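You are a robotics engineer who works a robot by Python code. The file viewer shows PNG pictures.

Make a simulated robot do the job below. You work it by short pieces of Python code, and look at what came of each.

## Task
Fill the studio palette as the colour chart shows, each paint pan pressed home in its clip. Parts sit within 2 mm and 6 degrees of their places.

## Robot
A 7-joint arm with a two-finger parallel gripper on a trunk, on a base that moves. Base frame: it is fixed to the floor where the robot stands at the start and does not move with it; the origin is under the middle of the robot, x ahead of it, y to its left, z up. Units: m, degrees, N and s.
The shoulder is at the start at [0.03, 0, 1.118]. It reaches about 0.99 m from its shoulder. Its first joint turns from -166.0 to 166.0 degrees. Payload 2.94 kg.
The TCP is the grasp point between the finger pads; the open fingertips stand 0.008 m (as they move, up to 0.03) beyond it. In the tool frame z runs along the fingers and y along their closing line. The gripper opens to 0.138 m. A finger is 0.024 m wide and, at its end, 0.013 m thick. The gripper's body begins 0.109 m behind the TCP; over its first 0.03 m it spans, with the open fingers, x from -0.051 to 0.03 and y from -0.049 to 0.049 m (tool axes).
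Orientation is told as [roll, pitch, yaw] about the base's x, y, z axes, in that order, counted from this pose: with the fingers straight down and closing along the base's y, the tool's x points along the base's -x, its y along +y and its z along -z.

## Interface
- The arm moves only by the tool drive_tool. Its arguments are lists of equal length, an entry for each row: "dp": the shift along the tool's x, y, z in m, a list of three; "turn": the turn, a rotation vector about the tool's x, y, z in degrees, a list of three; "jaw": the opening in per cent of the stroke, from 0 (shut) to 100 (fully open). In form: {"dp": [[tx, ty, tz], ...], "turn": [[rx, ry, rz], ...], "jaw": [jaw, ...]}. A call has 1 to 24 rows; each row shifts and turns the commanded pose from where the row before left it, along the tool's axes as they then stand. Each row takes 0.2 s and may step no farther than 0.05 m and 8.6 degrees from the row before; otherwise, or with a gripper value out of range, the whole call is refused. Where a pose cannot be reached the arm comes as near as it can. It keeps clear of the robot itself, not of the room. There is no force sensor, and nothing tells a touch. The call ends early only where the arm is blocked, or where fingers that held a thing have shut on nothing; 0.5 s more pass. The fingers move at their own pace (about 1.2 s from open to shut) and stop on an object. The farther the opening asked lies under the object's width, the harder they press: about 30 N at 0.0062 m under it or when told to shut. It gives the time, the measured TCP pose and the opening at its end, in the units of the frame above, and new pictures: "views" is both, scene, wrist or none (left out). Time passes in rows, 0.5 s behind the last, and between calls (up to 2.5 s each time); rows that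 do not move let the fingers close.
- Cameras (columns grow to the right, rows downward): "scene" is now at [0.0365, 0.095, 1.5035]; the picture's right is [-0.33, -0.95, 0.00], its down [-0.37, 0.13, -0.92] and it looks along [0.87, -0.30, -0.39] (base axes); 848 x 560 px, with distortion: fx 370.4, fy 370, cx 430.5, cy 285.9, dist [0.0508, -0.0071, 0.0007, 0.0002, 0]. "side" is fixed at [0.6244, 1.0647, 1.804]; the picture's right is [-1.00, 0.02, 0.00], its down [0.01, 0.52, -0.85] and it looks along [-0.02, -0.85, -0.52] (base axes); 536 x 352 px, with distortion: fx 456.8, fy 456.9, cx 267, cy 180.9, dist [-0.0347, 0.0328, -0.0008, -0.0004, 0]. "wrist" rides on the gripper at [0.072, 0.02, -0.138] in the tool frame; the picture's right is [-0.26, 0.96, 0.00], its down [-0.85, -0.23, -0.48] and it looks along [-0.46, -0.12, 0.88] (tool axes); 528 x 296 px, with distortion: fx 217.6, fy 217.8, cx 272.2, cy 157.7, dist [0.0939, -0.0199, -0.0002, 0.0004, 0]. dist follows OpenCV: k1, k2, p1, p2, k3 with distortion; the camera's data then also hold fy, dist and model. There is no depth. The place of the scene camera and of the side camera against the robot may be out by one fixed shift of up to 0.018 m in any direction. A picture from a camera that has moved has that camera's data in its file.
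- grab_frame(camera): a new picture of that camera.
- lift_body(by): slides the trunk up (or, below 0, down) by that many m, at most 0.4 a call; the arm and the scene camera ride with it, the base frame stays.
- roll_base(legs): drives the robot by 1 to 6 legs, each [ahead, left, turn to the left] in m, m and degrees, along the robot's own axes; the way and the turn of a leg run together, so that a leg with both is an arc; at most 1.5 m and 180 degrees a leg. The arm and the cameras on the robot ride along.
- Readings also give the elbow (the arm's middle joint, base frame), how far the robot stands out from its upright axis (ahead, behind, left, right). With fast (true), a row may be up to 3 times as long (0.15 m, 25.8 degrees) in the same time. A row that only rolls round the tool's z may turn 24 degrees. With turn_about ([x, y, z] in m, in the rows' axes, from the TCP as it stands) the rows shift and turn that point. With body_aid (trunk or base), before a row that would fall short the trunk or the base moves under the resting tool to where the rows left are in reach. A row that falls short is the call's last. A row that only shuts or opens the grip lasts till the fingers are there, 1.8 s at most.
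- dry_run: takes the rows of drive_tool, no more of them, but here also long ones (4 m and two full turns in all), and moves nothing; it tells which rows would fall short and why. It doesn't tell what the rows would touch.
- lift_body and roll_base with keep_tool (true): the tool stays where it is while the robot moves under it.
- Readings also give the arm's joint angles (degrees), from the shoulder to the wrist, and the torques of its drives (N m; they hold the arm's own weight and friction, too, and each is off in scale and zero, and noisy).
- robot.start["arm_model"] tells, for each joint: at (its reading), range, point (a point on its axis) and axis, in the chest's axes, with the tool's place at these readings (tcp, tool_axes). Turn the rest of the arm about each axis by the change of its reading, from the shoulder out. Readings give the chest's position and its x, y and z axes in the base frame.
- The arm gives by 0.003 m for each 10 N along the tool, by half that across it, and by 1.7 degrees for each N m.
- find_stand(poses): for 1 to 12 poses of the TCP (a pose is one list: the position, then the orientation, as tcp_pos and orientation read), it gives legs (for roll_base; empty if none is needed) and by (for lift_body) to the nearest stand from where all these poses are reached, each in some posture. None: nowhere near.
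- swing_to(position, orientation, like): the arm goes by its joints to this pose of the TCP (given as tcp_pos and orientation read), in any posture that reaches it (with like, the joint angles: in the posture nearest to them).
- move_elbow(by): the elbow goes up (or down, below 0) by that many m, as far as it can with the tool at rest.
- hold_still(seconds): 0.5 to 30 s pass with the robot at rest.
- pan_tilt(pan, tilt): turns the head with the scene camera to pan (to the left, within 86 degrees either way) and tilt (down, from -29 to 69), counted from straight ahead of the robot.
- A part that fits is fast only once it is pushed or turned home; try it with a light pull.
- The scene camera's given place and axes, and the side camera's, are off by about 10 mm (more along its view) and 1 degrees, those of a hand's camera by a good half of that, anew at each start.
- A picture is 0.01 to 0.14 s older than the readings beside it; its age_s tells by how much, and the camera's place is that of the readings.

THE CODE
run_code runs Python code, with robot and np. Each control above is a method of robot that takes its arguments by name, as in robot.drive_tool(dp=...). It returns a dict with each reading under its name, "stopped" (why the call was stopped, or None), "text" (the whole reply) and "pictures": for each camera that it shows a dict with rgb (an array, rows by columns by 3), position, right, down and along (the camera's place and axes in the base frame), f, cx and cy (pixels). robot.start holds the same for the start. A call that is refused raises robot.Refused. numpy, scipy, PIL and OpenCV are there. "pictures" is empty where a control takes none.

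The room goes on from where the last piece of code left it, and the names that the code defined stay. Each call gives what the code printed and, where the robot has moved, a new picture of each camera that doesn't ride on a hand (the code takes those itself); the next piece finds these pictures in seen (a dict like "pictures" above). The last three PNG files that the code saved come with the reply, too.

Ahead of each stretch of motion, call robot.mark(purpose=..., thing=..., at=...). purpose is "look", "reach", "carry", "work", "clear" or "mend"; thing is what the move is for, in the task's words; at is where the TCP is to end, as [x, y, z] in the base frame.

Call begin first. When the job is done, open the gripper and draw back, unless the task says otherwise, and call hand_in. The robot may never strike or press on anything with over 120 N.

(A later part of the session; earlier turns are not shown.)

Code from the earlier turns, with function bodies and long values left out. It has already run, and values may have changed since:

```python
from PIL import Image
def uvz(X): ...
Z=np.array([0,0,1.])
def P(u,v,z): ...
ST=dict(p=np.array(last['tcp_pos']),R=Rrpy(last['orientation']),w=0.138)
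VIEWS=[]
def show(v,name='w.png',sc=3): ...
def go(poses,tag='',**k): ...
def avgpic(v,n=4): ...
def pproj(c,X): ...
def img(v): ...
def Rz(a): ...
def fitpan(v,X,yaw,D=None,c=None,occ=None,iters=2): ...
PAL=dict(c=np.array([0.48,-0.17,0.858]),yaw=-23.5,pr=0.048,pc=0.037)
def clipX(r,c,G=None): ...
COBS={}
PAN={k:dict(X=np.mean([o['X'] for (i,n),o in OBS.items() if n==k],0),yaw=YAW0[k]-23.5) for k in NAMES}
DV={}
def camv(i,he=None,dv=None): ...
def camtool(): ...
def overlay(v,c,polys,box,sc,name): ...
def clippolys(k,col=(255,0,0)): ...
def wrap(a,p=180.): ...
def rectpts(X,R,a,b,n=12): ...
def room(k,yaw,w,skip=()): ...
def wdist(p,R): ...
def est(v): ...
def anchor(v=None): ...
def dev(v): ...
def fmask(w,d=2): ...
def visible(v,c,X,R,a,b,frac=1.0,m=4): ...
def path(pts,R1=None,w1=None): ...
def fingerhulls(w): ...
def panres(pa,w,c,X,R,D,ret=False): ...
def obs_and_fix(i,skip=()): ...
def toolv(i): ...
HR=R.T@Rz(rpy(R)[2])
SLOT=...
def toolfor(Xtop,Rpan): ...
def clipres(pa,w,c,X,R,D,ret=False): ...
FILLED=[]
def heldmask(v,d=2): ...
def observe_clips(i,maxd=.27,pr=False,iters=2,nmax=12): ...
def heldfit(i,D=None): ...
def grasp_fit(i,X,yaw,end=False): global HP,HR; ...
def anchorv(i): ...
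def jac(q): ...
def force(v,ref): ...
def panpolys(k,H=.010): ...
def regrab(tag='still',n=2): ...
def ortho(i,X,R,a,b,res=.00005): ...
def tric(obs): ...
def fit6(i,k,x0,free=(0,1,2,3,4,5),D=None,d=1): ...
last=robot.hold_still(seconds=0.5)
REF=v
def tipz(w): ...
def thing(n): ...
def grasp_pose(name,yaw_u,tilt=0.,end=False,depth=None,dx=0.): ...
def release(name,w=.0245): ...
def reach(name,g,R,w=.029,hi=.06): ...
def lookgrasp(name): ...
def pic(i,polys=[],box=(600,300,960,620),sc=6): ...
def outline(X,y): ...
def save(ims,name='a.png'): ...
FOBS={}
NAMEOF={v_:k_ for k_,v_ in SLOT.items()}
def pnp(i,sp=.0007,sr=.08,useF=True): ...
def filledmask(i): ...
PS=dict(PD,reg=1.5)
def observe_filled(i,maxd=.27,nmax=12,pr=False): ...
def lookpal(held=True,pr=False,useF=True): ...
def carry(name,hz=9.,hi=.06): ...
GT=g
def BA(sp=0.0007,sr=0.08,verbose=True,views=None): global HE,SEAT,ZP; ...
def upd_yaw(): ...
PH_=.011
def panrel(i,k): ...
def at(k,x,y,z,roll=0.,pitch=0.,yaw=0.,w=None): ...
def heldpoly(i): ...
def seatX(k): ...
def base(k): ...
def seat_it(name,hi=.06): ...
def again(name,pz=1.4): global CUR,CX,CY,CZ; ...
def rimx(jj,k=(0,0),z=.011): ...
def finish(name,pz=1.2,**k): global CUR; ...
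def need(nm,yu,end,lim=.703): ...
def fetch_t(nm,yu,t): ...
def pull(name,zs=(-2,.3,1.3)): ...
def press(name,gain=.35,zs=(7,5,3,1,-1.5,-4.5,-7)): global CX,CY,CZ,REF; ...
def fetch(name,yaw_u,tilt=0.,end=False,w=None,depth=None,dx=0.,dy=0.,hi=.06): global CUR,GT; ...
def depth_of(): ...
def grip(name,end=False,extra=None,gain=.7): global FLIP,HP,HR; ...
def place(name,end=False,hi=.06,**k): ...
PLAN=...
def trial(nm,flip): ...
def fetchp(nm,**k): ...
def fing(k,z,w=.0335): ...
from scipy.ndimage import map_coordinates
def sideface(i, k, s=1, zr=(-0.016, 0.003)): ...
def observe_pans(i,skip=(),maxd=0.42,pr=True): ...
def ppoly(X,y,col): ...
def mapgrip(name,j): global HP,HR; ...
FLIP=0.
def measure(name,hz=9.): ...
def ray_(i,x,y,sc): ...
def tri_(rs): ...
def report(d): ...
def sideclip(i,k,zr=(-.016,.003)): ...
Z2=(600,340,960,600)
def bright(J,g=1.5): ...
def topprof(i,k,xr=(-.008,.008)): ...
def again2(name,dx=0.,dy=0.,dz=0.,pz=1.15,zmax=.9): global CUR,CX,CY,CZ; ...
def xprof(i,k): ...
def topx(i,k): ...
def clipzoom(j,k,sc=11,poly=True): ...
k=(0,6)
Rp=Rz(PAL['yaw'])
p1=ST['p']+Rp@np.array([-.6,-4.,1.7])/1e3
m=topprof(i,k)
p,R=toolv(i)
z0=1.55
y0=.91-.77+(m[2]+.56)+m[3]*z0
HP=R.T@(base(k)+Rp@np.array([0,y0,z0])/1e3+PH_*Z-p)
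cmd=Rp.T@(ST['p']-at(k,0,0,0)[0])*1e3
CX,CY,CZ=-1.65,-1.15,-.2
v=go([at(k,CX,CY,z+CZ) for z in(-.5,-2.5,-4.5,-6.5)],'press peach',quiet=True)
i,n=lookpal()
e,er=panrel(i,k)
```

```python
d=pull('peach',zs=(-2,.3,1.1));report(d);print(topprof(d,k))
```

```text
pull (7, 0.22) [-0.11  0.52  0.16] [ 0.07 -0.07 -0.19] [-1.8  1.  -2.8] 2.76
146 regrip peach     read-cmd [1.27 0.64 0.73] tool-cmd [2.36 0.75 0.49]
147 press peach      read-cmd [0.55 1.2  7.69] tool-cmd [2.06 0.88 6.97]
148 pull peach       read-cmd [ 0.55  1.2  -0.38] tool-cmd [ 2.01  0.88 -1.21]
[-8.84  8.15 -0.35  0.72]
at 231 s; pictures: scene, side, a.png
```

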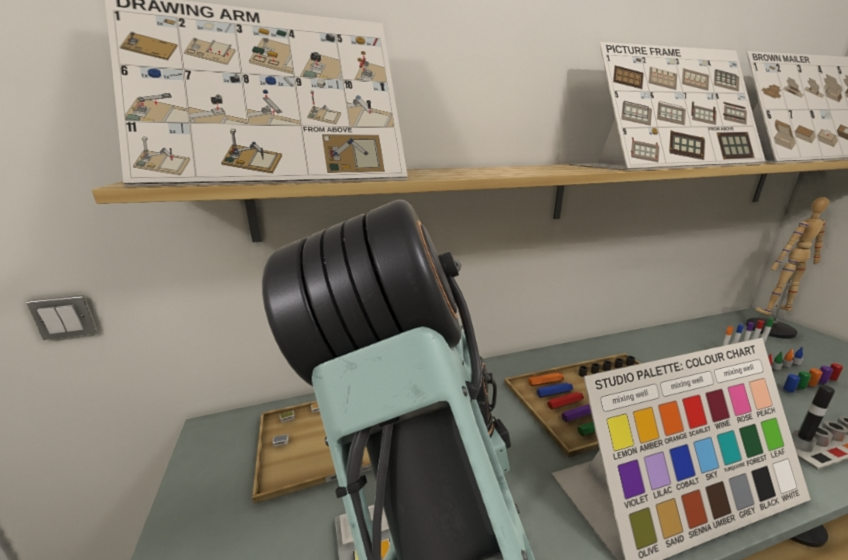

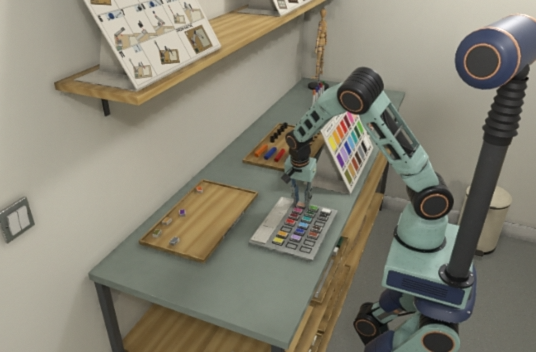

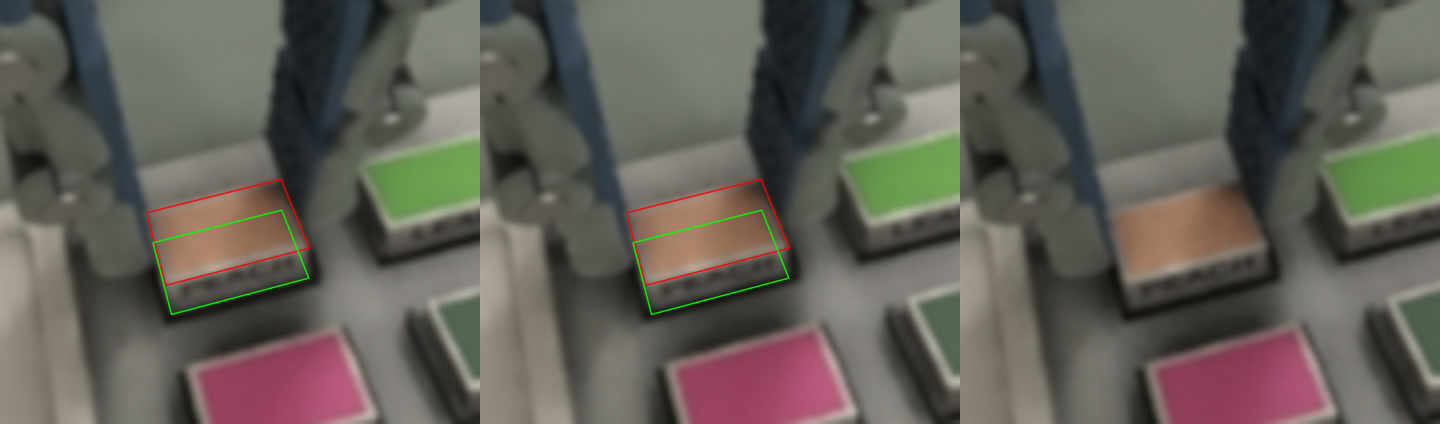

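```python
CUR='peach'
def topx2(i,k,yr=(-.004,.004)):
    v=VIEWS[i];c=camv(i);Rp=Rz(PAL['yaw']);O=seatX(k)-.0003*Z
    ys=np.linspace(*yr,20);xs=np.linspace(-.019,.019,381)
    G=np.array([[x,y,0] for x in xs for y in ys]);q=pproj(c,O+G@Rp.T);im=img(v)
    J=np.stack([map_coordinates(im[...,ch],[q[:,1],q[:,0]],order=3) for ch in range(3)],-1).reshape(len(xs),-1,3).mean(1)
    ch=J-J.mean(1,keepdims=True);u=ch[150:230].mean(0);s=ch@u/(u@u);out=[]
    for sl,rf in((slice(0,191),slice(85,115)),(slice(380,189,-1),slice(266,296))):
        a=s[sl];y=xs[sl];hi=s[rf].mean();lo=a[:15].mean();t=(hi+lo)/2;n=max(1,np.argmax(a>t));out.append(np.interp(t,a[n-1:n+1],y[n-1:n+1])*1e3)
    cc=Rp.T@(c[0]-O)
    return np.round([out[0],out[1],np.mean(out),cc[0]/cc[2]],2)
for j in (127,128,129):
    for kk in ((1,1),(1,3),(1,4),(1,5)):
        print(j,NAMEOF[kk].ljust(7),topx2(j,kk,(-.006,0)),topprof(j,kk,(-.011,-.002)),rimx(j,kk),fit6(j,kk,[.5,0,10.9,0,0,0],(0,1,5),D=PS))
save([pic(127,box=(450,250,1200,650),sc=6)])
```

```text
127 lilac   [-12.76  14.48   0.86  -0.85] [-7.88  8.32  0.22 -0.12] (-12.45, -18.31, 5.86) (array([ 0.39, -0.04,  0.45]), np.float64(4.8))
127 sky     [-12.64  13.73   0.54  -0.85] [-8.26  7.82 -0.22  0.4 ] (-12.45, -18.46, 6.01) (array([ 0.4 ,  0.03, -1.3 ]), np.float64(5.1))
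127 turq    [-12.52  13.94   0.71  -0.85] [-8.29  7.26 -0.51  0.66] (-12.49, -18.47, 5.98) (array([ 0.44,  0.  , -0.54]), np.float64(4.2))
127 forest  [-12.58  13.39   0.41  -0.85] [-8.23  7.07 -0.58  0.91] (-12.73, -18.6, 5.87) (array([ 0.21, -0.05, -0.74]), np.float64(5.3))
128 lilac   [-12.77  13.82   0.53  -0.91] [-7.82  8.37  0.28 -0.14] (-12.61, -18.53, 5.92) (array([ 0.31, -0.03, -0.4 ]), np.float64(4.0))
128 sky     [-12.76   9.78  -1.49  -0.91] [-8.23  7.8  -0.21  0.42] (-12.51, -18.6, 6.09) (array([ 0.32,  0.02, -1.39]), np.float64(5.4))
128 turq    [-12.36  13.97   0.8   -0.91] [-8.33  7.24 -0.54  0.7 ] (-12.57, -18.68, 6.12) (array([ 0.39, -0.  , -0.31]), np.float64(3.5))
128 forest  [-12.49  13.71   0.61  -0.91] [-8.3   7.05 -0.63  0.98] (-12.87, -18.81, 5.94) (array([ 0.18, -0.06, -0.21]), np.float64(3.6))
129 lilac   [-12.76  13.95   0.59  -0.9 ] [-7.85  8.44  0.3  -0.14] (-12.56, -18.5, 5.94) (array([ 0.39,  0.01, -0.63]), np.float64(4.1))
129 sky     [-12.72   9.71  -1.51  -0.9 ] [-8.28  7.85 -0.22  0.42] (-12.49, -18.56, 6.07) (array([ 0.32, -0.03, -1.32]), np.float64(4.9))
129 turq    [-12.37  13.95   0.79  -0.9 ] [-8.3   7.25 -0.53  0.69] (-12.56, -18.65, 6.08) (array([ 0.36, -0.01, -0.34]), np.float64(3.8))
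129 forest  [-12.55  13.69   0.57  -0.9 ] [-8.29  7.02 -0.64  0.97] (-12.86, -18.76, 5.9) (array([ 0.2 ,  0.03, -0.51]), np.float64(4.2))
at 231 s; pictures: a.png
```

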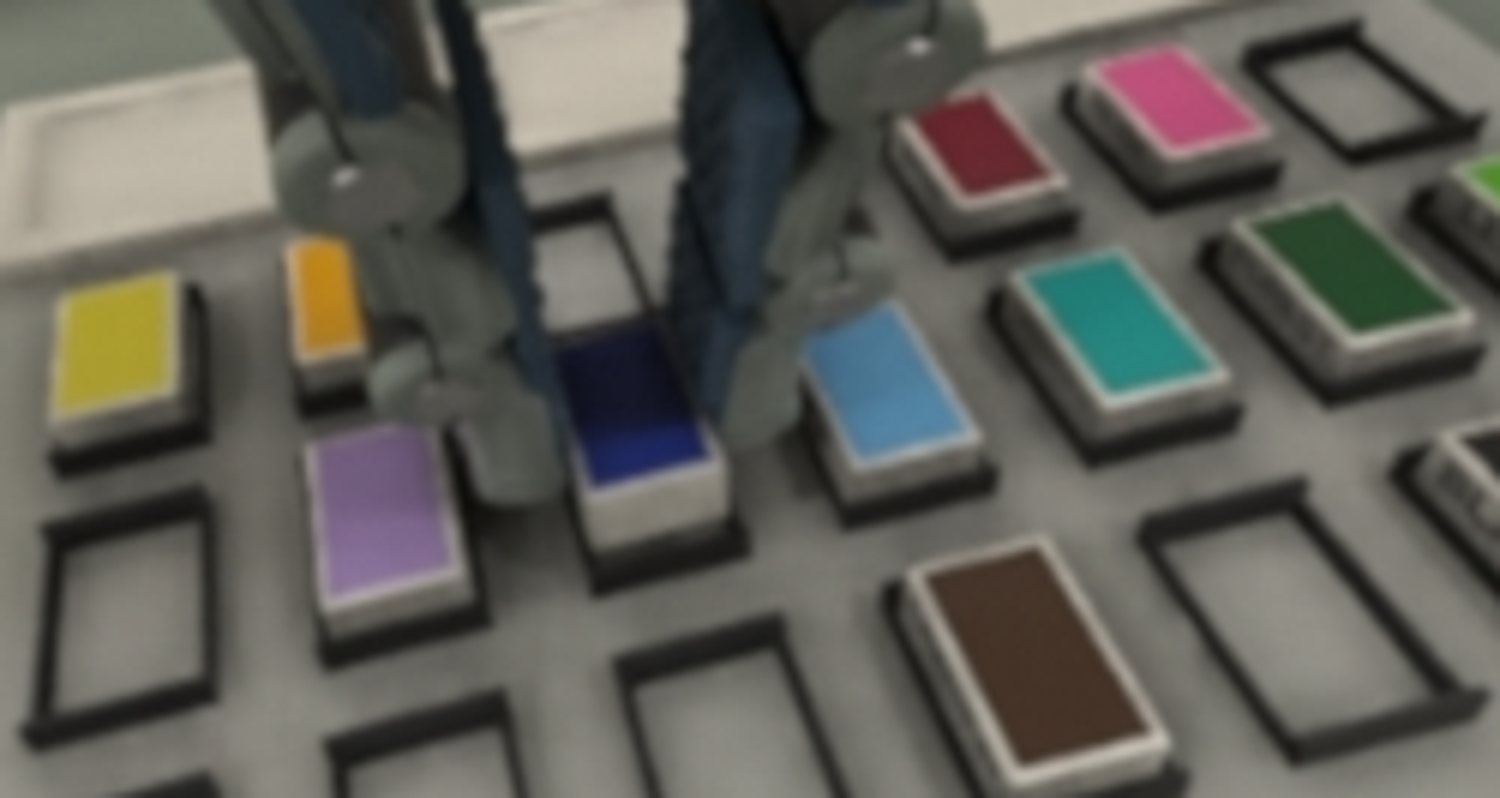

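```python
for n_ in('grey','violet','sand','olive'):
    yu,t,end,dep,dx=PLAN[n_];PLAN[n_]=(yu,t,end,.0023,.0075 if t<15 else .0085)
def tipfoot(name,w,dy=0.):
    yu,t,end,dep,dx=PLAN[name];g,R=grasp_pose(name,yu,t,end,dep,dx);g=g+dy*R[:,1];o=[]
    for sg in(1,-1): o.append(np.array([g+R@[a,sg*b,tipz(w)] for a,b in((.012,w/2),(.012,w/2+.013),(-.012,w/2+.013),(-.012,w/2))]))
    return o,g,R
for n_ in('grey','violet','sand','olive'):
    o,g,R=tipfoot(n_,.037);print(n_,round(wdist(g,R),4),np.round(uvz(o[0]),4).tolist())
o,g,R=tipfoot('grey',.037)
lines=[(np.array([P(.82,vv,.864),P(.96,vv,.864)]),col) for vv,col in((.311,(0,255,0)),(.319,(0,0,255)))]
save([pic(137,[(q_,(255,0,0)) for q_ in o]+lines,box=(330,270,870,690),sc=6)])
```

```text
grey 0.6989 [[0.8592, 0.2995, 0.8644], [0.8601, 0.3125, 0.8644], [0.8835, 0.3108, 0.8698], [0.8826, 0.2979, 0.8698]]
violet 0.7024 [[0.9093, 0.1485, 0.8644], [0.9022, 0.1594, 0.8644], [0.9209, 0.1715, 0.8734], [0.928, 0.1605, 0.8734]]
sand 0.7028 [[0.9428, 0.2156, 0.8644], [0.9426, 0.2286, 0.8644], [0.9643, 0.2289, 0.8746], [0.9645, 0.2159, 0.8746]]
olive 0.7013 [[0.9318, 0.2862, 0.8644], [0.9298, 0.299, 0.8644], [0.9511, 0.3024, 0.875], [0.9531, 0.2896, 0.875]]
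at 231 s; pictures: a.png
```

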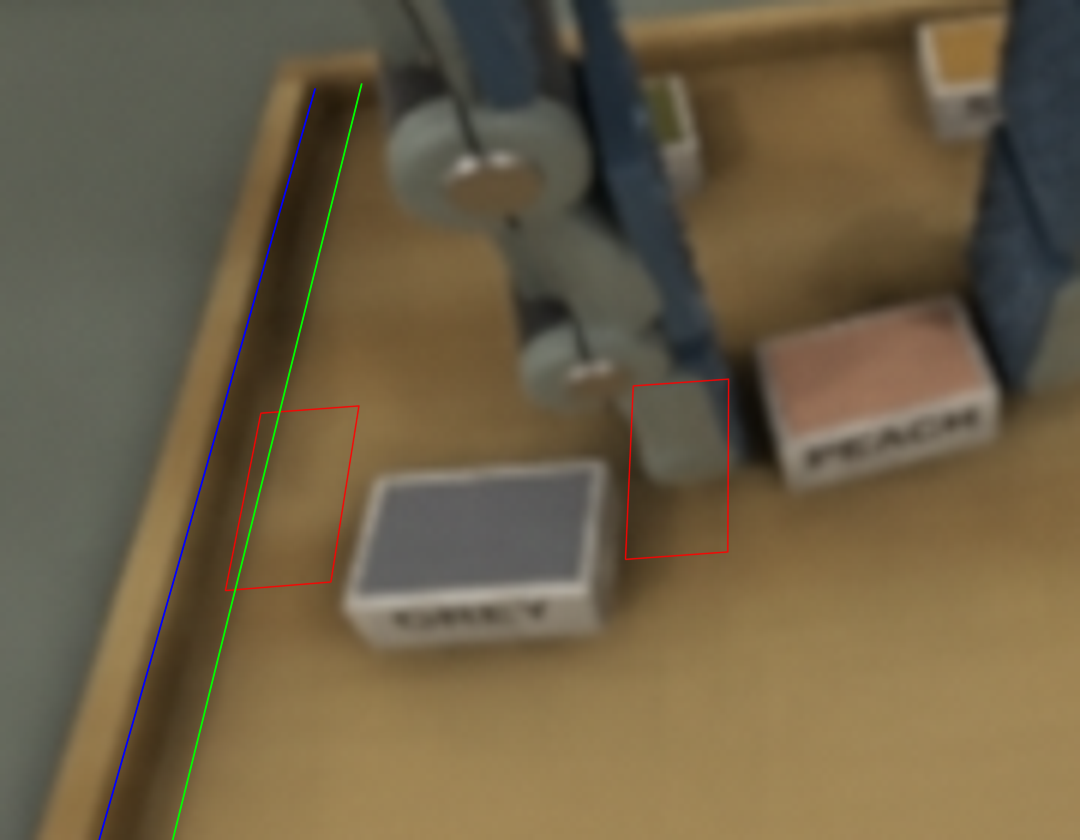

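```python
def lookmap(name):
    i=len(VIEWS)-1;p,R=toolv(i);b=VIEWS[i]['pan']
    print('  target-tool',((GT-p)*1e3).round(1),'tool-read',((p-VIEWS[i]['p'])*1e3).round(1))
    save([pic(i,ppoly(PAN[name]['X'],PAN[name]['yaw'],(255,0,0)),box=(660,400,880,580),sc=9),pic(i,ppoly(b[0],b[1],(0,255,0)),box=(660,400,880,580),sc=9)])
i,b=fetchp('grey',w=.039);lookmap('grey');show(VIEWS[i],sc=2)
```

```text
[at grey] t=234.8 n=16 tcp=[0.906, -0.0848, 0.8955] err_mm=[ 1.5  0.8 -0.9] err_deg=[-0.2 -0.1 -0. ] w=0.0397 tq=[-0.11, -24.31, -0.46, -7.42, -0.13, -0.58, 0.1]  
  pnp (3, 0.11) tool-cmd [ 0.5  0.1 -0.5] [-0.34  0.02 -0.1 ] pan-map [ 1.4 -1.4  0. ] 1.9 e 8.3 in tool [ 6.5 -2.4 28.6]
  target-tool [-1.7 -1.2  0.3] tool-read [-1.  -0.7  0.4]
at 235 s; pictures: scene, side, a.png, w.png
```

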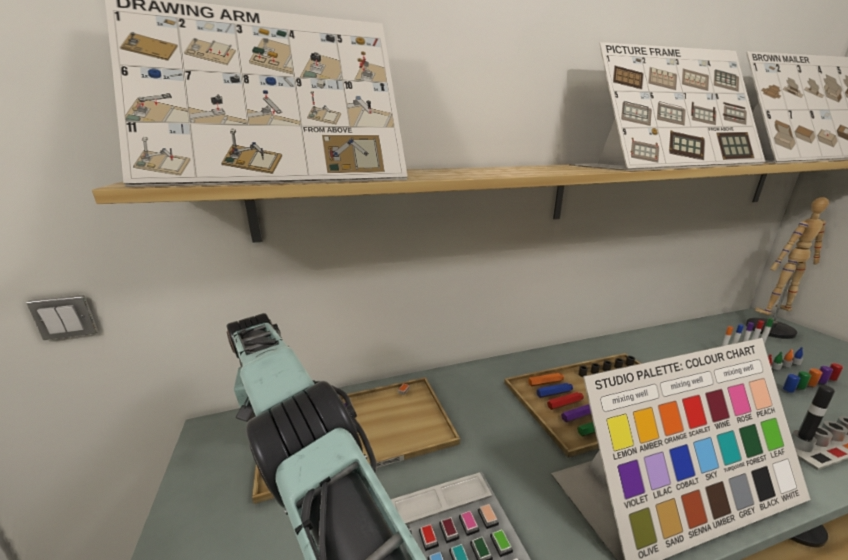

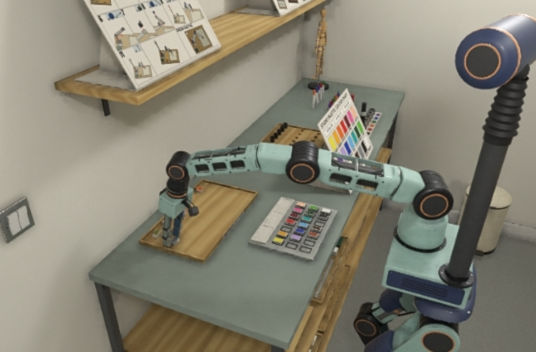

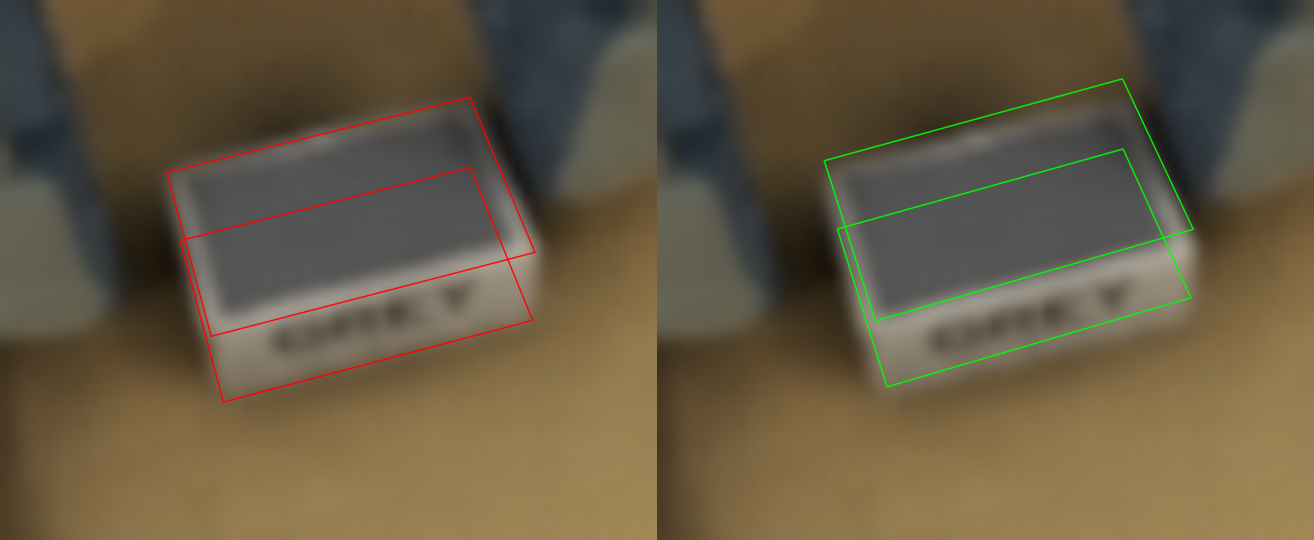

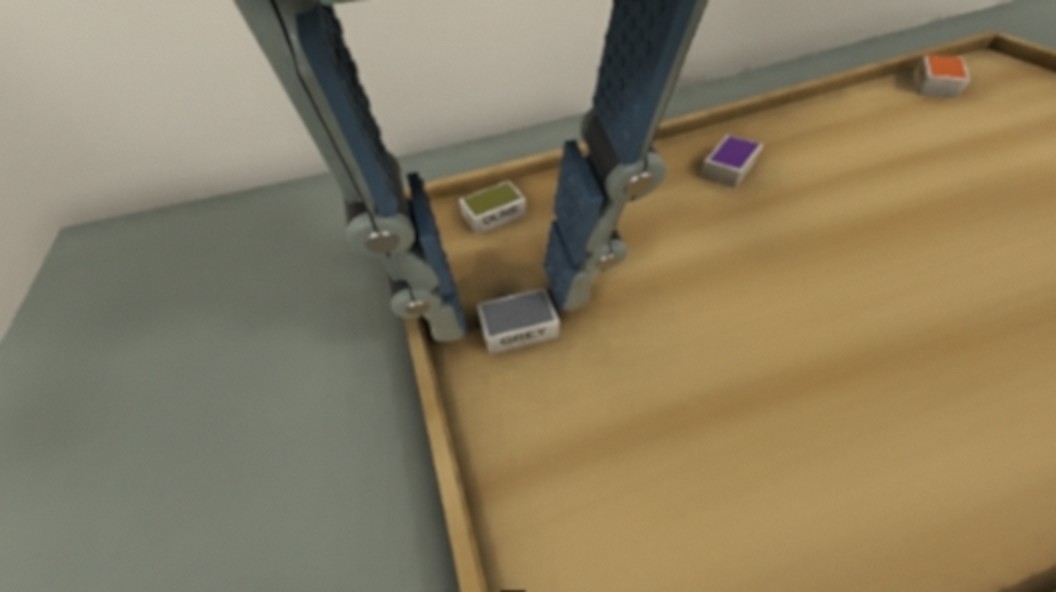

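```python
def gripm(name,extra=None):
    VIEWS[-1]['pan']=(PAN[name]['X'].copy(),PAN[name]['yaw'],5.)
    j=grip(name,end=True,extra=extra);mapgrip(name,j);VIEWS[j]['HP']=HP.copy();VIEWS[j]['HR']=HR.copy()
    print('  face',np.round(sideface(j,None)[0][::10,60:320].mean((1,2))).astype(int))
    save([pic(j,heldpoly(j),box=(660,400,880,580),sc=9)]);return j
j=gripm('grey')
```

```text
grip w 0.0299 (3, 0.1) corr [-0.6  0.3  0.2] 2 [  0.38 -23.27  -0.62  -7.82  -0.2   -0.44   0.06] tool-cmd [ 0.1 -0.1  0.5] tool-read [-1.4 -1.3  0.1]
  in hand [ 6.58  0.27 29.75] yaw off -0.1 e 5.3 moved 1.13
  tip corners in pan frame [[-0.0, 5.2, -1.5], [0.0, -18.1, 4.0]]
  by map [ 7.69  0.   29.5 ] [[-0.0, 4.1, -1.5], [0.0, -19.3, 4.0]]
  face [ 86 102 124 142 145 134 118 108 104 106 112 118 121 117 108  97  87  84  85]
at 236 s; pictures: scene, side, a.png
```

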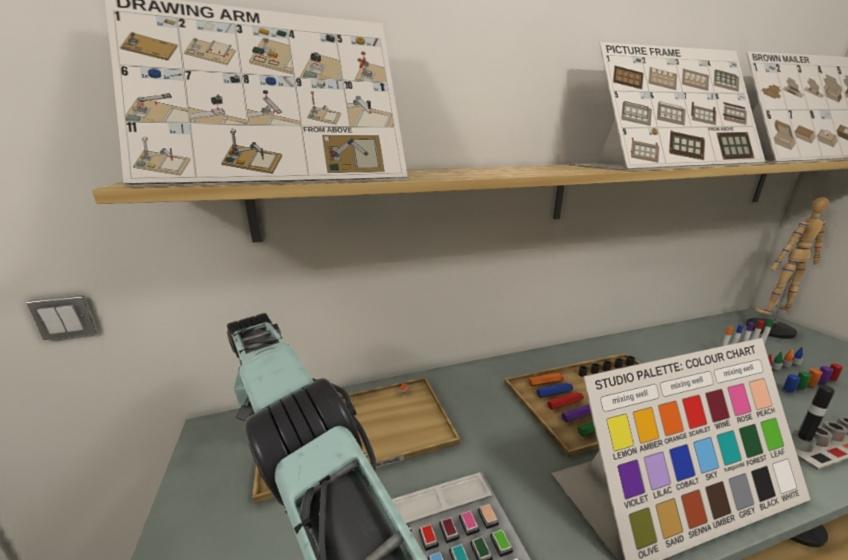

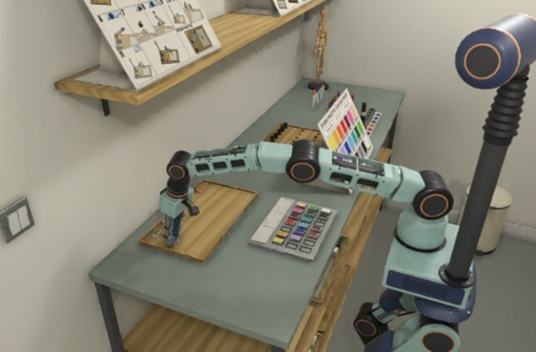

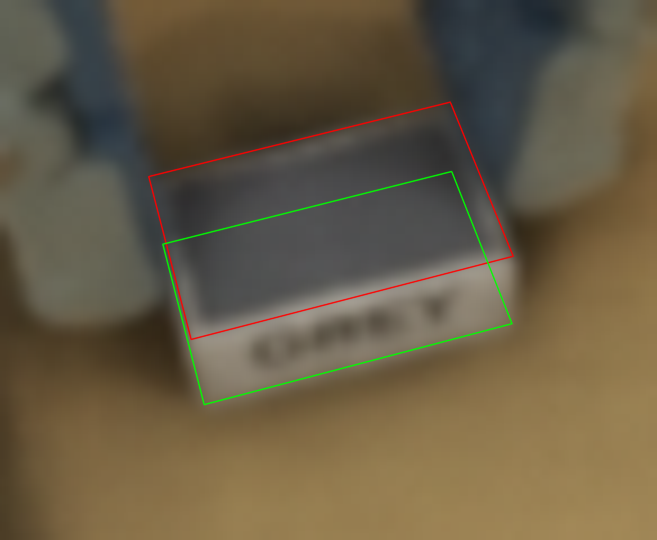

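```python
def carrym(name,flip):
    global FLIP
    FLIP=flip;a=len(VIEWS)-1;b=carry(name)
    for j in (a,b): print('  face',np.round(sideface(j,None)[0][::10,60:320].mean((1,2))).astype(int))
    save([pic(a,heldpoly(a),sc=5),pic(b,heldpoly(b)+clippolys(SLOT[name],(255,255,0))[4::2],sc=5),pic(b,sc=5)]);show(VIEWS[b],sc=2);return b
b=carrym('grey',180.)
observe_filled(b,pr=True)
```

```text
hover w 0.0299 (1, 0.01) [0.55 0.01 8.61] [-0.14 -0.04 -0.02] off [ 1.15 -0.49 -0.59] held [0.26 0.74 0.  ] 0.8 7.5
  face [ 86 102 124 142 145 134 118 108 104 106 112 118 121 117 108  97  87  84  85]
  face [ 95 107 127 142 142 128 111 100  98 100 106 113 117 114 104  86  68  56  52]
    black [-1.2  0.1] -0.2 4.9 cam [-19. -70. 156.]
    forest [-1.23 -0.09] -0.4 4.2 cam [-66. -70. 156.]
    white [-1.24  0.01] -0.2 4.3 cam [-19. -32. 156.]
    leaf [-1.05 -0.01] -0.2 4.2 cam [-66. -32. 156.]
    wine [-0.92 -0.1 ] -0.8 5.3 cam [-113. -107.  156.]
    rose [-1.01 -0.08] -0.1 3.7 cam [-113.  -70.  156.]
    peach [-0.05  0.02] -0.3 3.5 cam [-113.  -32.  156.]
at 240 s; pictures: scene, side, a.png, w.png
```

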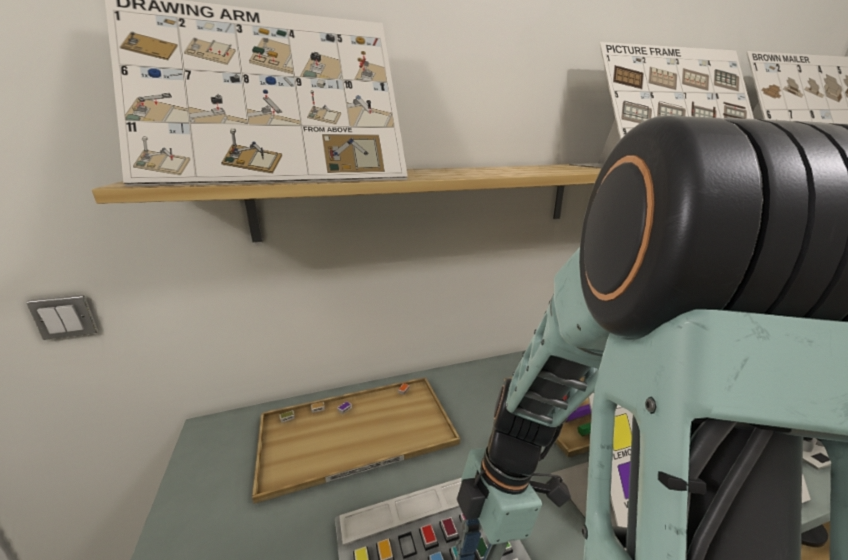

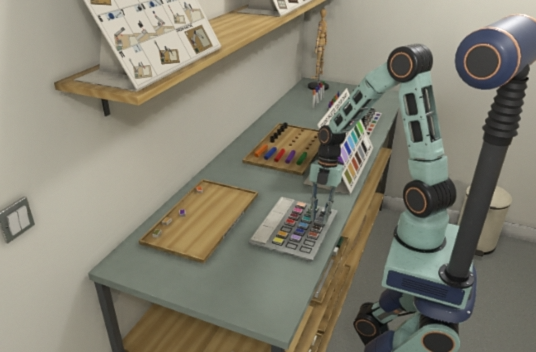

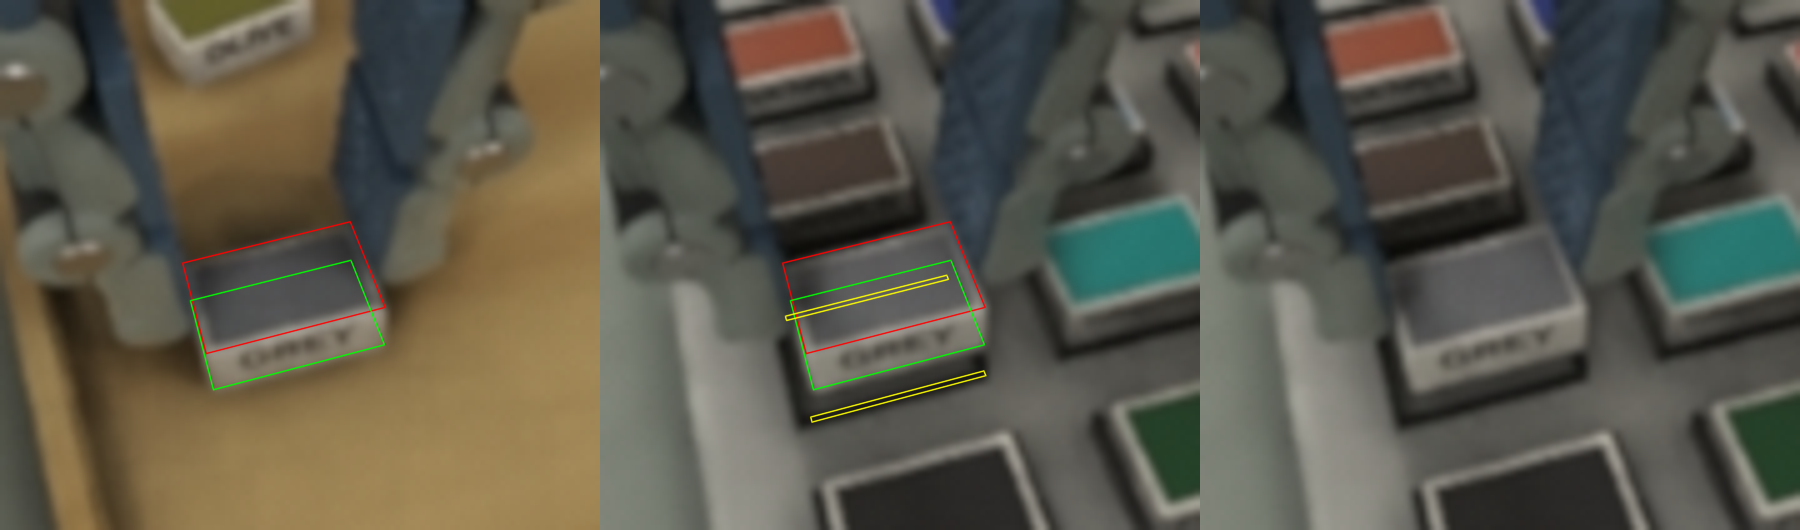

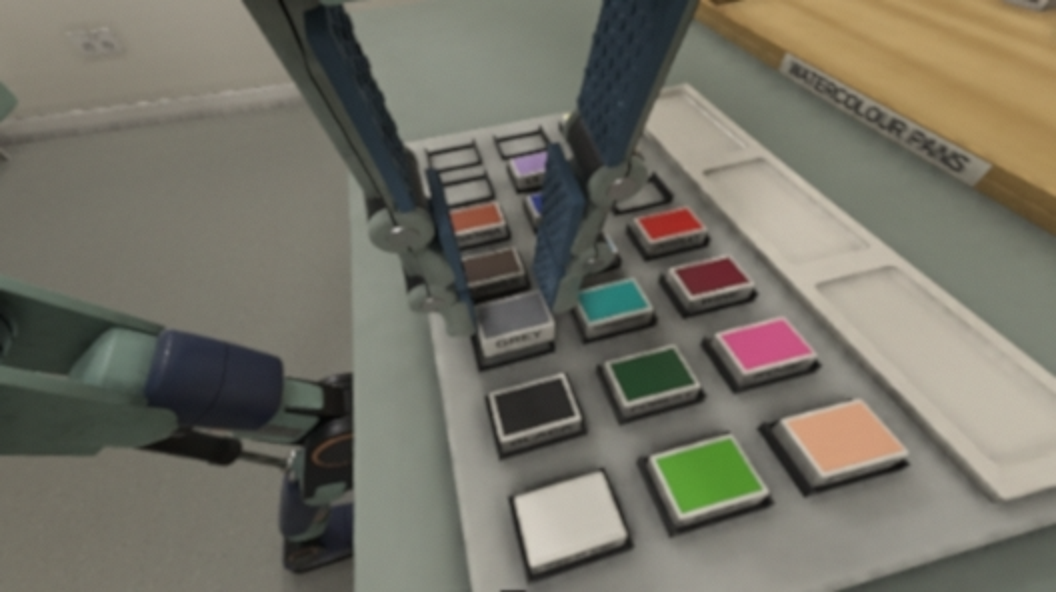

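```python
avgpic(VIEWS[b],6)
print(pnp(b));observe_filled(b,pr=True);print(pnp(b),panrel(b,(2,4)),DV[b][:3]*1e3)
for kk in ((0,6),(0,5),(0,4),(1,6),(1,5),(1,4)): print(NAMEOF[kk].ljust(8),topx2(b,kk),topprof(b,kk),rimx(b,kk))
for kk in ((2,2),(2,3),(0,3),(1,1)): print(NAMEOF[kk].ljust(8),topprof(b,kk,(0,.01) if kk[0]==2 else (-.01,0)))
save([pic(b,sum([ppoly(seatX(kk),PAL['yaw'],(255,0,0))[:1] for kk in((0,6),(0,5),(1,6),(1,5))],[]),box=(880,440,1420,820),sc=8)])
```

```text
(7, 0.31)
    black [-0.02  0.03] -0.2 4.5 cam [-17. -70. 155.]
    forest [-0.18 -0.12] -0.4 4.0 cam [-65. -70. 155.]
    white [-0.04  0.02] -0.2 3.9 cam [-17. -33. 155.]
    leaf [0.   0.06] -0.1 4.0 cam [-65. -33. 155.]
    wine [-0.02 -0.18] -0.8 5.0 cam [-112. -107.  155.]
    rose [-0.11 -0.09] -0.1 3.5 cam [-112.  -70.  155.]
    peach [0.8  0.12] -0.3 3.2 cam [-112.  -33.  155.]
(7, 0.3) (array([1.76, 0.16, 8.16]), array([-0.02, -0.03,  0.03])) [ 1.0792 -3.383  -0.599 ]
peach    [-12.7   15.4    1.35  -0.72] [-8.2   8.79  0.3  -0.21] (-11.9, -18.18, 6.28)
rose     [-13.28  14.16   0.44  -0.72] [-7.91  8.48  0.29 -0.45] (-12.62, -18.09, 5.48)
wine     [-12.98  13.73   0.37  -0.72] [-7.52  8.22  0.35 -0.69] (-12.46, -18.08, 5.62)
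leaf     [-13.42  13.89   0.24  -0.41] [-7.97  8.31  0.17 -0.21] (-13.16, -17.69, 4.53)
forest   [-13.26  13.38   0.06  -0.41] [-7.67  7.82  0.08 -0.45] (-13.18, -17.53, 4.34)
turq     [-12.79  13.6    0.4   -0.41] [-7.32  8.15  0.42 -0.69] (-12.97, -17.33, 4.36)
sienna   [-7.61  8.81  0.6  -1.16]
umber    [-8.96  9.26  0.15 -0.93]
scarlet  [-7.59  8.57  0.49 -0.93]
lilac    [-7.38  9.08  0.85 -1.4 ]
at 240 s; pictures: a.png
```

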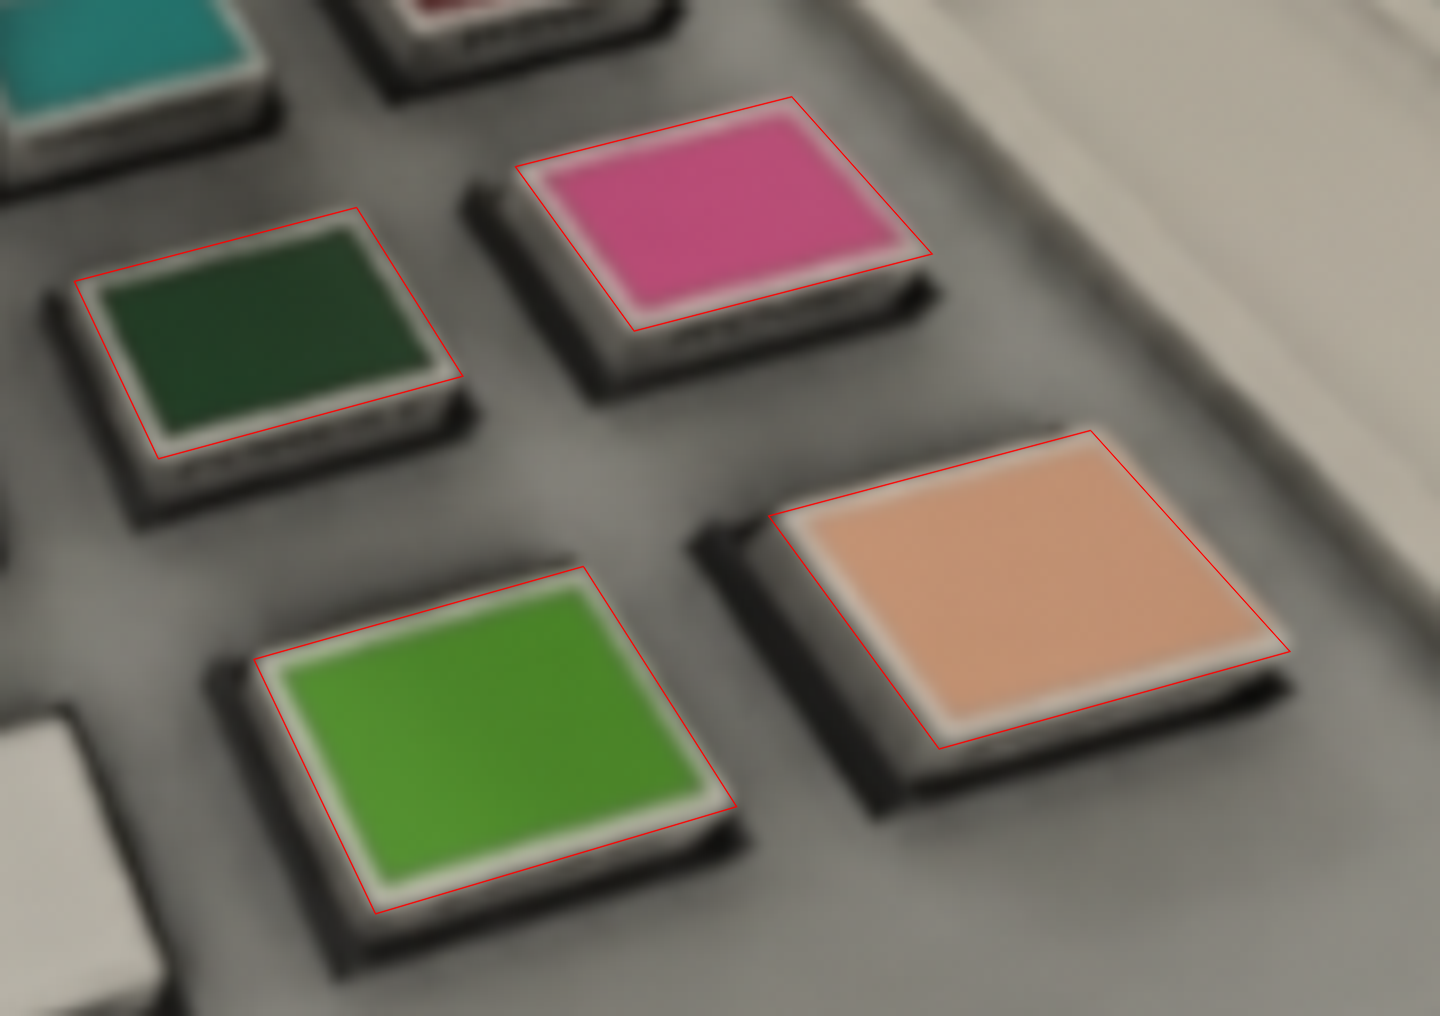

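```python
def fixview(j,held=False,skip=()):
    v=VIEWS[j];v['occ']=fmask(v['w'])
    for _ in range(2):
        observe_filled(j)
        for kk in skip: FOBS.pop((j,kk),None)
        n=pnp(j)
    return n
print(VIEWS[149]['tag'],VIEWS[149]['w'],fixview(149,skip=[(0,6)]))
Rp=Rz(PAL['yaw'])
for j in (147,148,149):
    p,R=toolv(j);print(j,(Rp.T@(p+R@[.012,0,.03]-base((0,6)))*1e3).round(2),topprof(j,(0,6)),topx(j,(0,6)),topprof(j,(0,5)),np.round(sideclip(j,(0,6))[::10,60:320].mean((1,2))).astype(int))
save([bright(pic(j,box=Z2,sc=6),1.2) for j in (148,149)])
```

```text
release peach 0.0341 (6, 0.07)
147 [-0.07  3.88  9.65] [-8.9   8.06 -0.42  0.72] [-13.97  13.67  -0.15] [-8.58  7.98 -0.3   0.47] [131 139 141 130 107  83  69  64  65  69  72  70  61  47  31  23  26  37  49]
148 [-0.11  3.87  9.54] [-8.84  8.15 -0.35  0.72] [-13.97  13.66  -0.15] [-8.56  8.   -0.28  0.47] [122 129 131 121 100  77  62  57  58  61  64  63  55  42  29  21  23  33  44]
149 [ 0.4   3.33 11.01] [-9.89  7.04 -1.42  0.72] [-14.28  13.78  -0.25] [-8.58  7.93 -0.33  0.47] [138 135 120  99  81  72  69  70  74  76  75  68  57  42  28  22  26  37  49]
at 240 s; pictures: a.png
```

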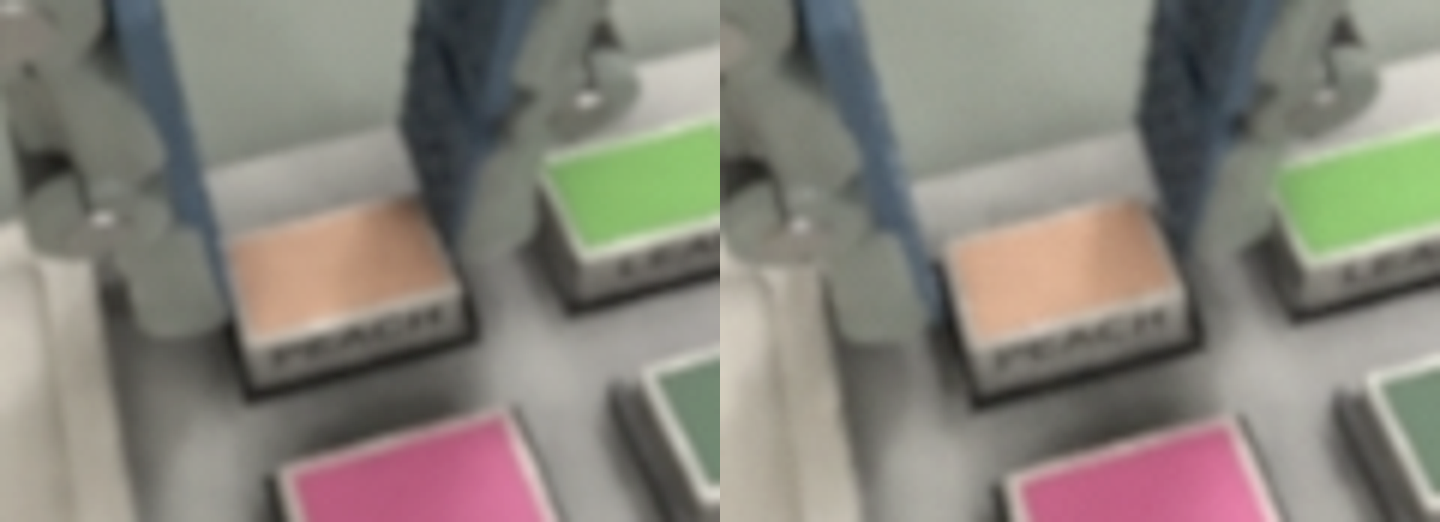

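```python
FILLED.remove((0,6));FOBS.pop((b,(0,6)),None)
def observe_filled(i,maxd=.27,nmax=12,pr=False,gate=.003):
    v=VIEWS[i];c=camv(i);p=toolv(i)[0];n=0
    for k in sorted(FILLED,key=lambda k:np.linalg.norm(clipX(*k)-p)):
        X=seatX(k);FOBS.pop((i,k),None)
        if n>=nmax or np.linalg.norm(X-c[0])>maxd or not visible(v,c,X,Rz(PAL['yaw']),.016,.0105): continue
        X2,y,e=fitpan(v,X,PAL['yaw'],D=PS,c=c,occ=v['occ'])
        if pr: print('   ',NAMEOF[k],(Rz(PAL['yaw']).T@(X2-X)*1e3)[:2].round(2),round(y-PAL['yaw'],1),round(e,1),'cam',(Rz(PAL['yaw']).T@(c[0]-X)*1e3).round())
        if e<16 and np.linalg.norm(X2-X)<gate: FOBS[i,k]=dict(X=X2,e=e,px=pproj(c,X2)[0],yaw=y);n+=1
def lookpal(held=True,pr=False,useF=True):
    i=len(VIEWS)-1;v=VIEWS[i];v['occ']=fmask(v['w'])|(heldmask(v) if held else False)
    for kk in [kk for kk in COBS if kk[0]==i]: COBS.pop(kk)
    observe_filled(i,gate=.005);pnp(i);observe_filled(i,pr=pr,gate=.002);return i,pnp(i)
def level(j,k): return np.round(sideclip(j,k)[::10,60:320].mean((1,2))).astype(int)
def shift1(j0,j1,k):
    """how far the pan's side face has moved up (mm) between two views"""
    a=sideclip(j0,k,(-.010,.005))[:,80:300].mean(1);b_=sideclip(j1,k,(-.010,.005))[:,80:300].mean(1)
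    ga=np.gradient(a,axis=0);gb=np.gradient(b_,axis=0);sl=np.arange(25,150);ds=np.arange(-24,25)
    cc=[(ga[sl]*gb[sl-d_]).sum()/np.linalg.norm(gb[sl-d_]) for d_ in ds];return round(float(ds[np.argmax(cc)]*15/189),2)
def letgo(name,c):
    global CUR
    k=SLOT[name];end=ST['w']>.02
    v=release(name,.034 if end else .0245);avgpic(v,3);i,n=lookpal(held=False);CUR=None
    r=shift1(c,i,k) if end else (rimx(i,k)[2]-rimx(c,k)[2])/abs(topx2(i,k)[3])
    print('  let go',v['w'],n,panrel(i,k)[0],'pan rose',r,topprof(c,k),topprof(i,k))
    assert r<.5,'rose at release'
    FILLED.append(k);return i
def finish(name,pz=1.0,zmax=.8,**kw):
    c=press(name,**kw);e=VIEWS[c]['e'];print('  ',topprof(c,SLOT[name]),level(c,SLOT[name]) if ST['w']>.02 else '')
    assert e[2]<zmax,'not down'
    d=pull(name,zs=(-2,.3,pz));assert VIEWS[d]['e'][2]-e[2]<.4,'came free'
    i=letgo(name,c);print(name,'holds; t',last['time_s']);return i
print('test',shift1(147,148,(0,6)),shift1(147,149,(0,6)))
HP=HP+HR@[0,.0004,0]
measure('grey');v=VIEWS[-1];cmd=Rz(PAL['yaw']).T@(ST['p']-at((2,4),0,0,0)[0])*1e3;v['off']=panrel(b,(2,4))[0]-cmd;print(v['off'])
assert np.abs(v['off']).max()<3
try: d=finish('grey',gain=.85,pz=1.0)
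finally: report(len(VIEWS)-1)
```

```text
test -0.08 1.43
  hover w 0.0299 (6, 0.08) [ 1.7  -0.32  8.31] [-0.11 -0.07  0.06] off [ 2.3  -0.82 -0.89] held [0.29 0.43 0.  ] 0.8 7.3
[ 2.3  -0.42 -0.89]
  press (6, 0.07) [-0.23  0.87 -0.68] [ 0.08 -0.04  0.04] [-5.3  3.1 18.8] 3.99 cmd [-2.05  0.28  0.79]
   [-6.75  7.58  0.41 -0.72] [108 127 138 129 107  85  72  67  66  68  70  68  59  45  31  25  32  48  64]
  pull (6, 0.07) [ 0.   -0.08  0.8 ] [ 0.06 -0.01  0.05] [-1.6  2.2  0.5] 4.13
152 hover grey       read-cmd [ 2.16  1.4  -0.96] tool-cmd [ 1.92 -1.22 -0.89]
153 press grey       read-cmd [0.4  2.75 5.56] tool-cmd [ 1.85 -0.23  5.53]
154 pull grey        read-cmd [1.2  1.85 0.52] tool-cmd [ 1.7  -1.2   0.48]
Traceback (most recent call last):
  File "code133", line 37, in <module>
    try: d=finish('grey',gain=.85,pz=1.0)
           ~~~~~~^^^^^^^^^^^^^^^^^^^^^^^^
  File "code133", line 31, in finish
    d=pull(name,zs=(-2,.3,pz));assert VIEWS[d]['e'][2]-e[2]<.4,'came free'
                                      ^^^^^^^^^^^^^^^^^^^^^^^^
AssertionError: came free
at 242 s; pictures: scene, side, a.png
```

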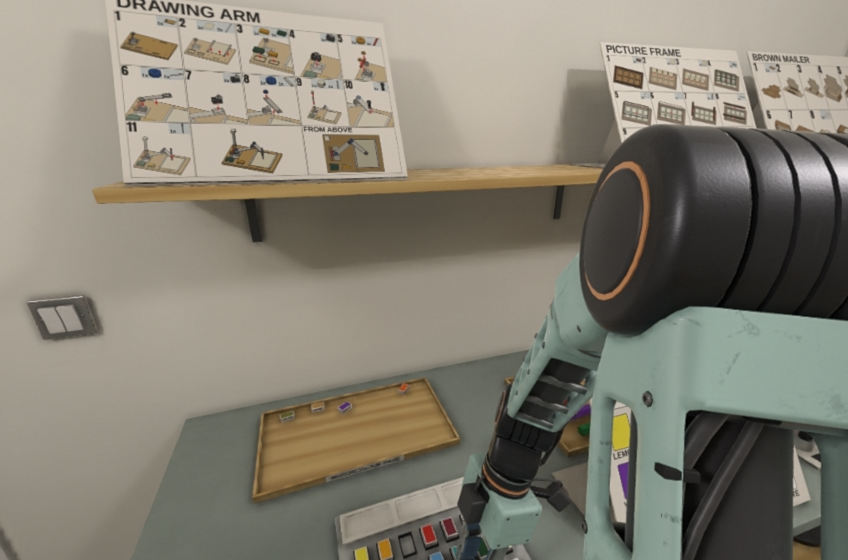

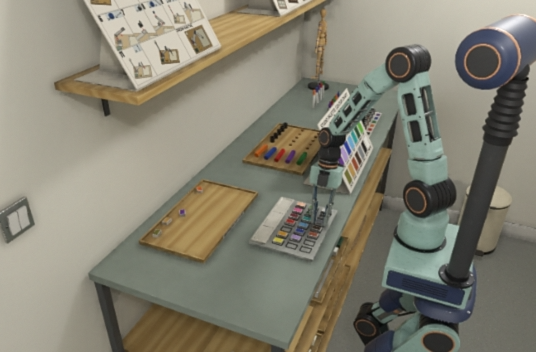

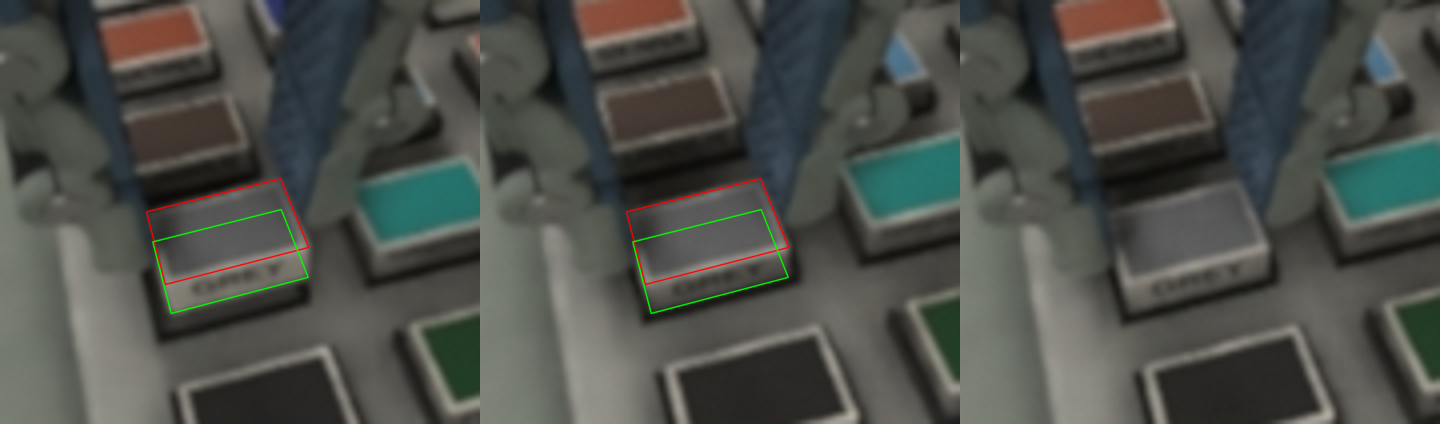

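```python
def again2(name,dx=0.,dy=0.,dz=0.,pz=.9,zmax=.8):
    global CX,CY,CZ
    k=SLOT[name];x0,y0=CX,CY;CX+=dx;CY+=dy;CZ+=dz
    robot.mark(purpose='mend',thing=thing(name),at=list(at(k,0,0,0)[0]))
    v=go([at(k,(CX+x0)/2,(CY+y0)/2,7+CZ)]+[at(k,CX,CY,z+CZ) for z in(16,21,14,8,5.5,3.5,1.5,-1,-4,-6.5)],'re-press '+name,quiet=True);avgpic(v,2);c,n=lookpal();e,er=panrel(c,k);v['e']=e
    print('  re-press',n,e,er,force(v,REF),np.round([CX,CY,CZ],2),topprof(c,k));assert e[2]<zmax,'not down'
    robot.mark(purpose='work',thing=thing(name),at=list(at(k,0,0,0)[0]))
    d=pull(name,zs=(-2,.2,pz));assert VIEWS[d]['e'][2]-e[2]<.4,'came free'
    i=letgo(name,c);print(name,'holds; t',last['time_s']);return i
try: d=again2('grey',dx=-.2,dy=.9,dz=-1.,zmax=0.)
finally: report(len(VIEWS)-1)
```

```text
re-press (6, 0.07) [-0.2   0.89 -0.89] [ 0.02 -0.14  0.02] [-3.9  2.8 21.3] [-2.25  1.18 -0.21] [-6.82  7.08  0.13 -0.72]
  pull (6, 0.08) [-0.2   0.89 -0.86] [ 0.04 -0.08  0.02] [-1.9  1.6  2.7] 3.94
  let go 0.0342 (6, 0.07) [ 0.46 -0.54 -0.65] pan rose 0.16 [-6.82  7.08  0.13 -0.72] [-6.89  7.83  0.47 -0.73]
grey holds; t 246.2
155 re-press grey    read-cmd [0.42 0.74 6.56] tool-cmd [ 1.65 -1.06  5.82]
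156 pull grey        read-cmd [ 0.52  0.64 -0.07] tool-cmd [ 1.69 -1.09 -0.87]
157 release grey     read-cmd [ 0.62  1.04 -0.57] tool-cmd [ 1.73 -2.7  -0.66]
at 246 s; pictures: scene, side, a.png
```

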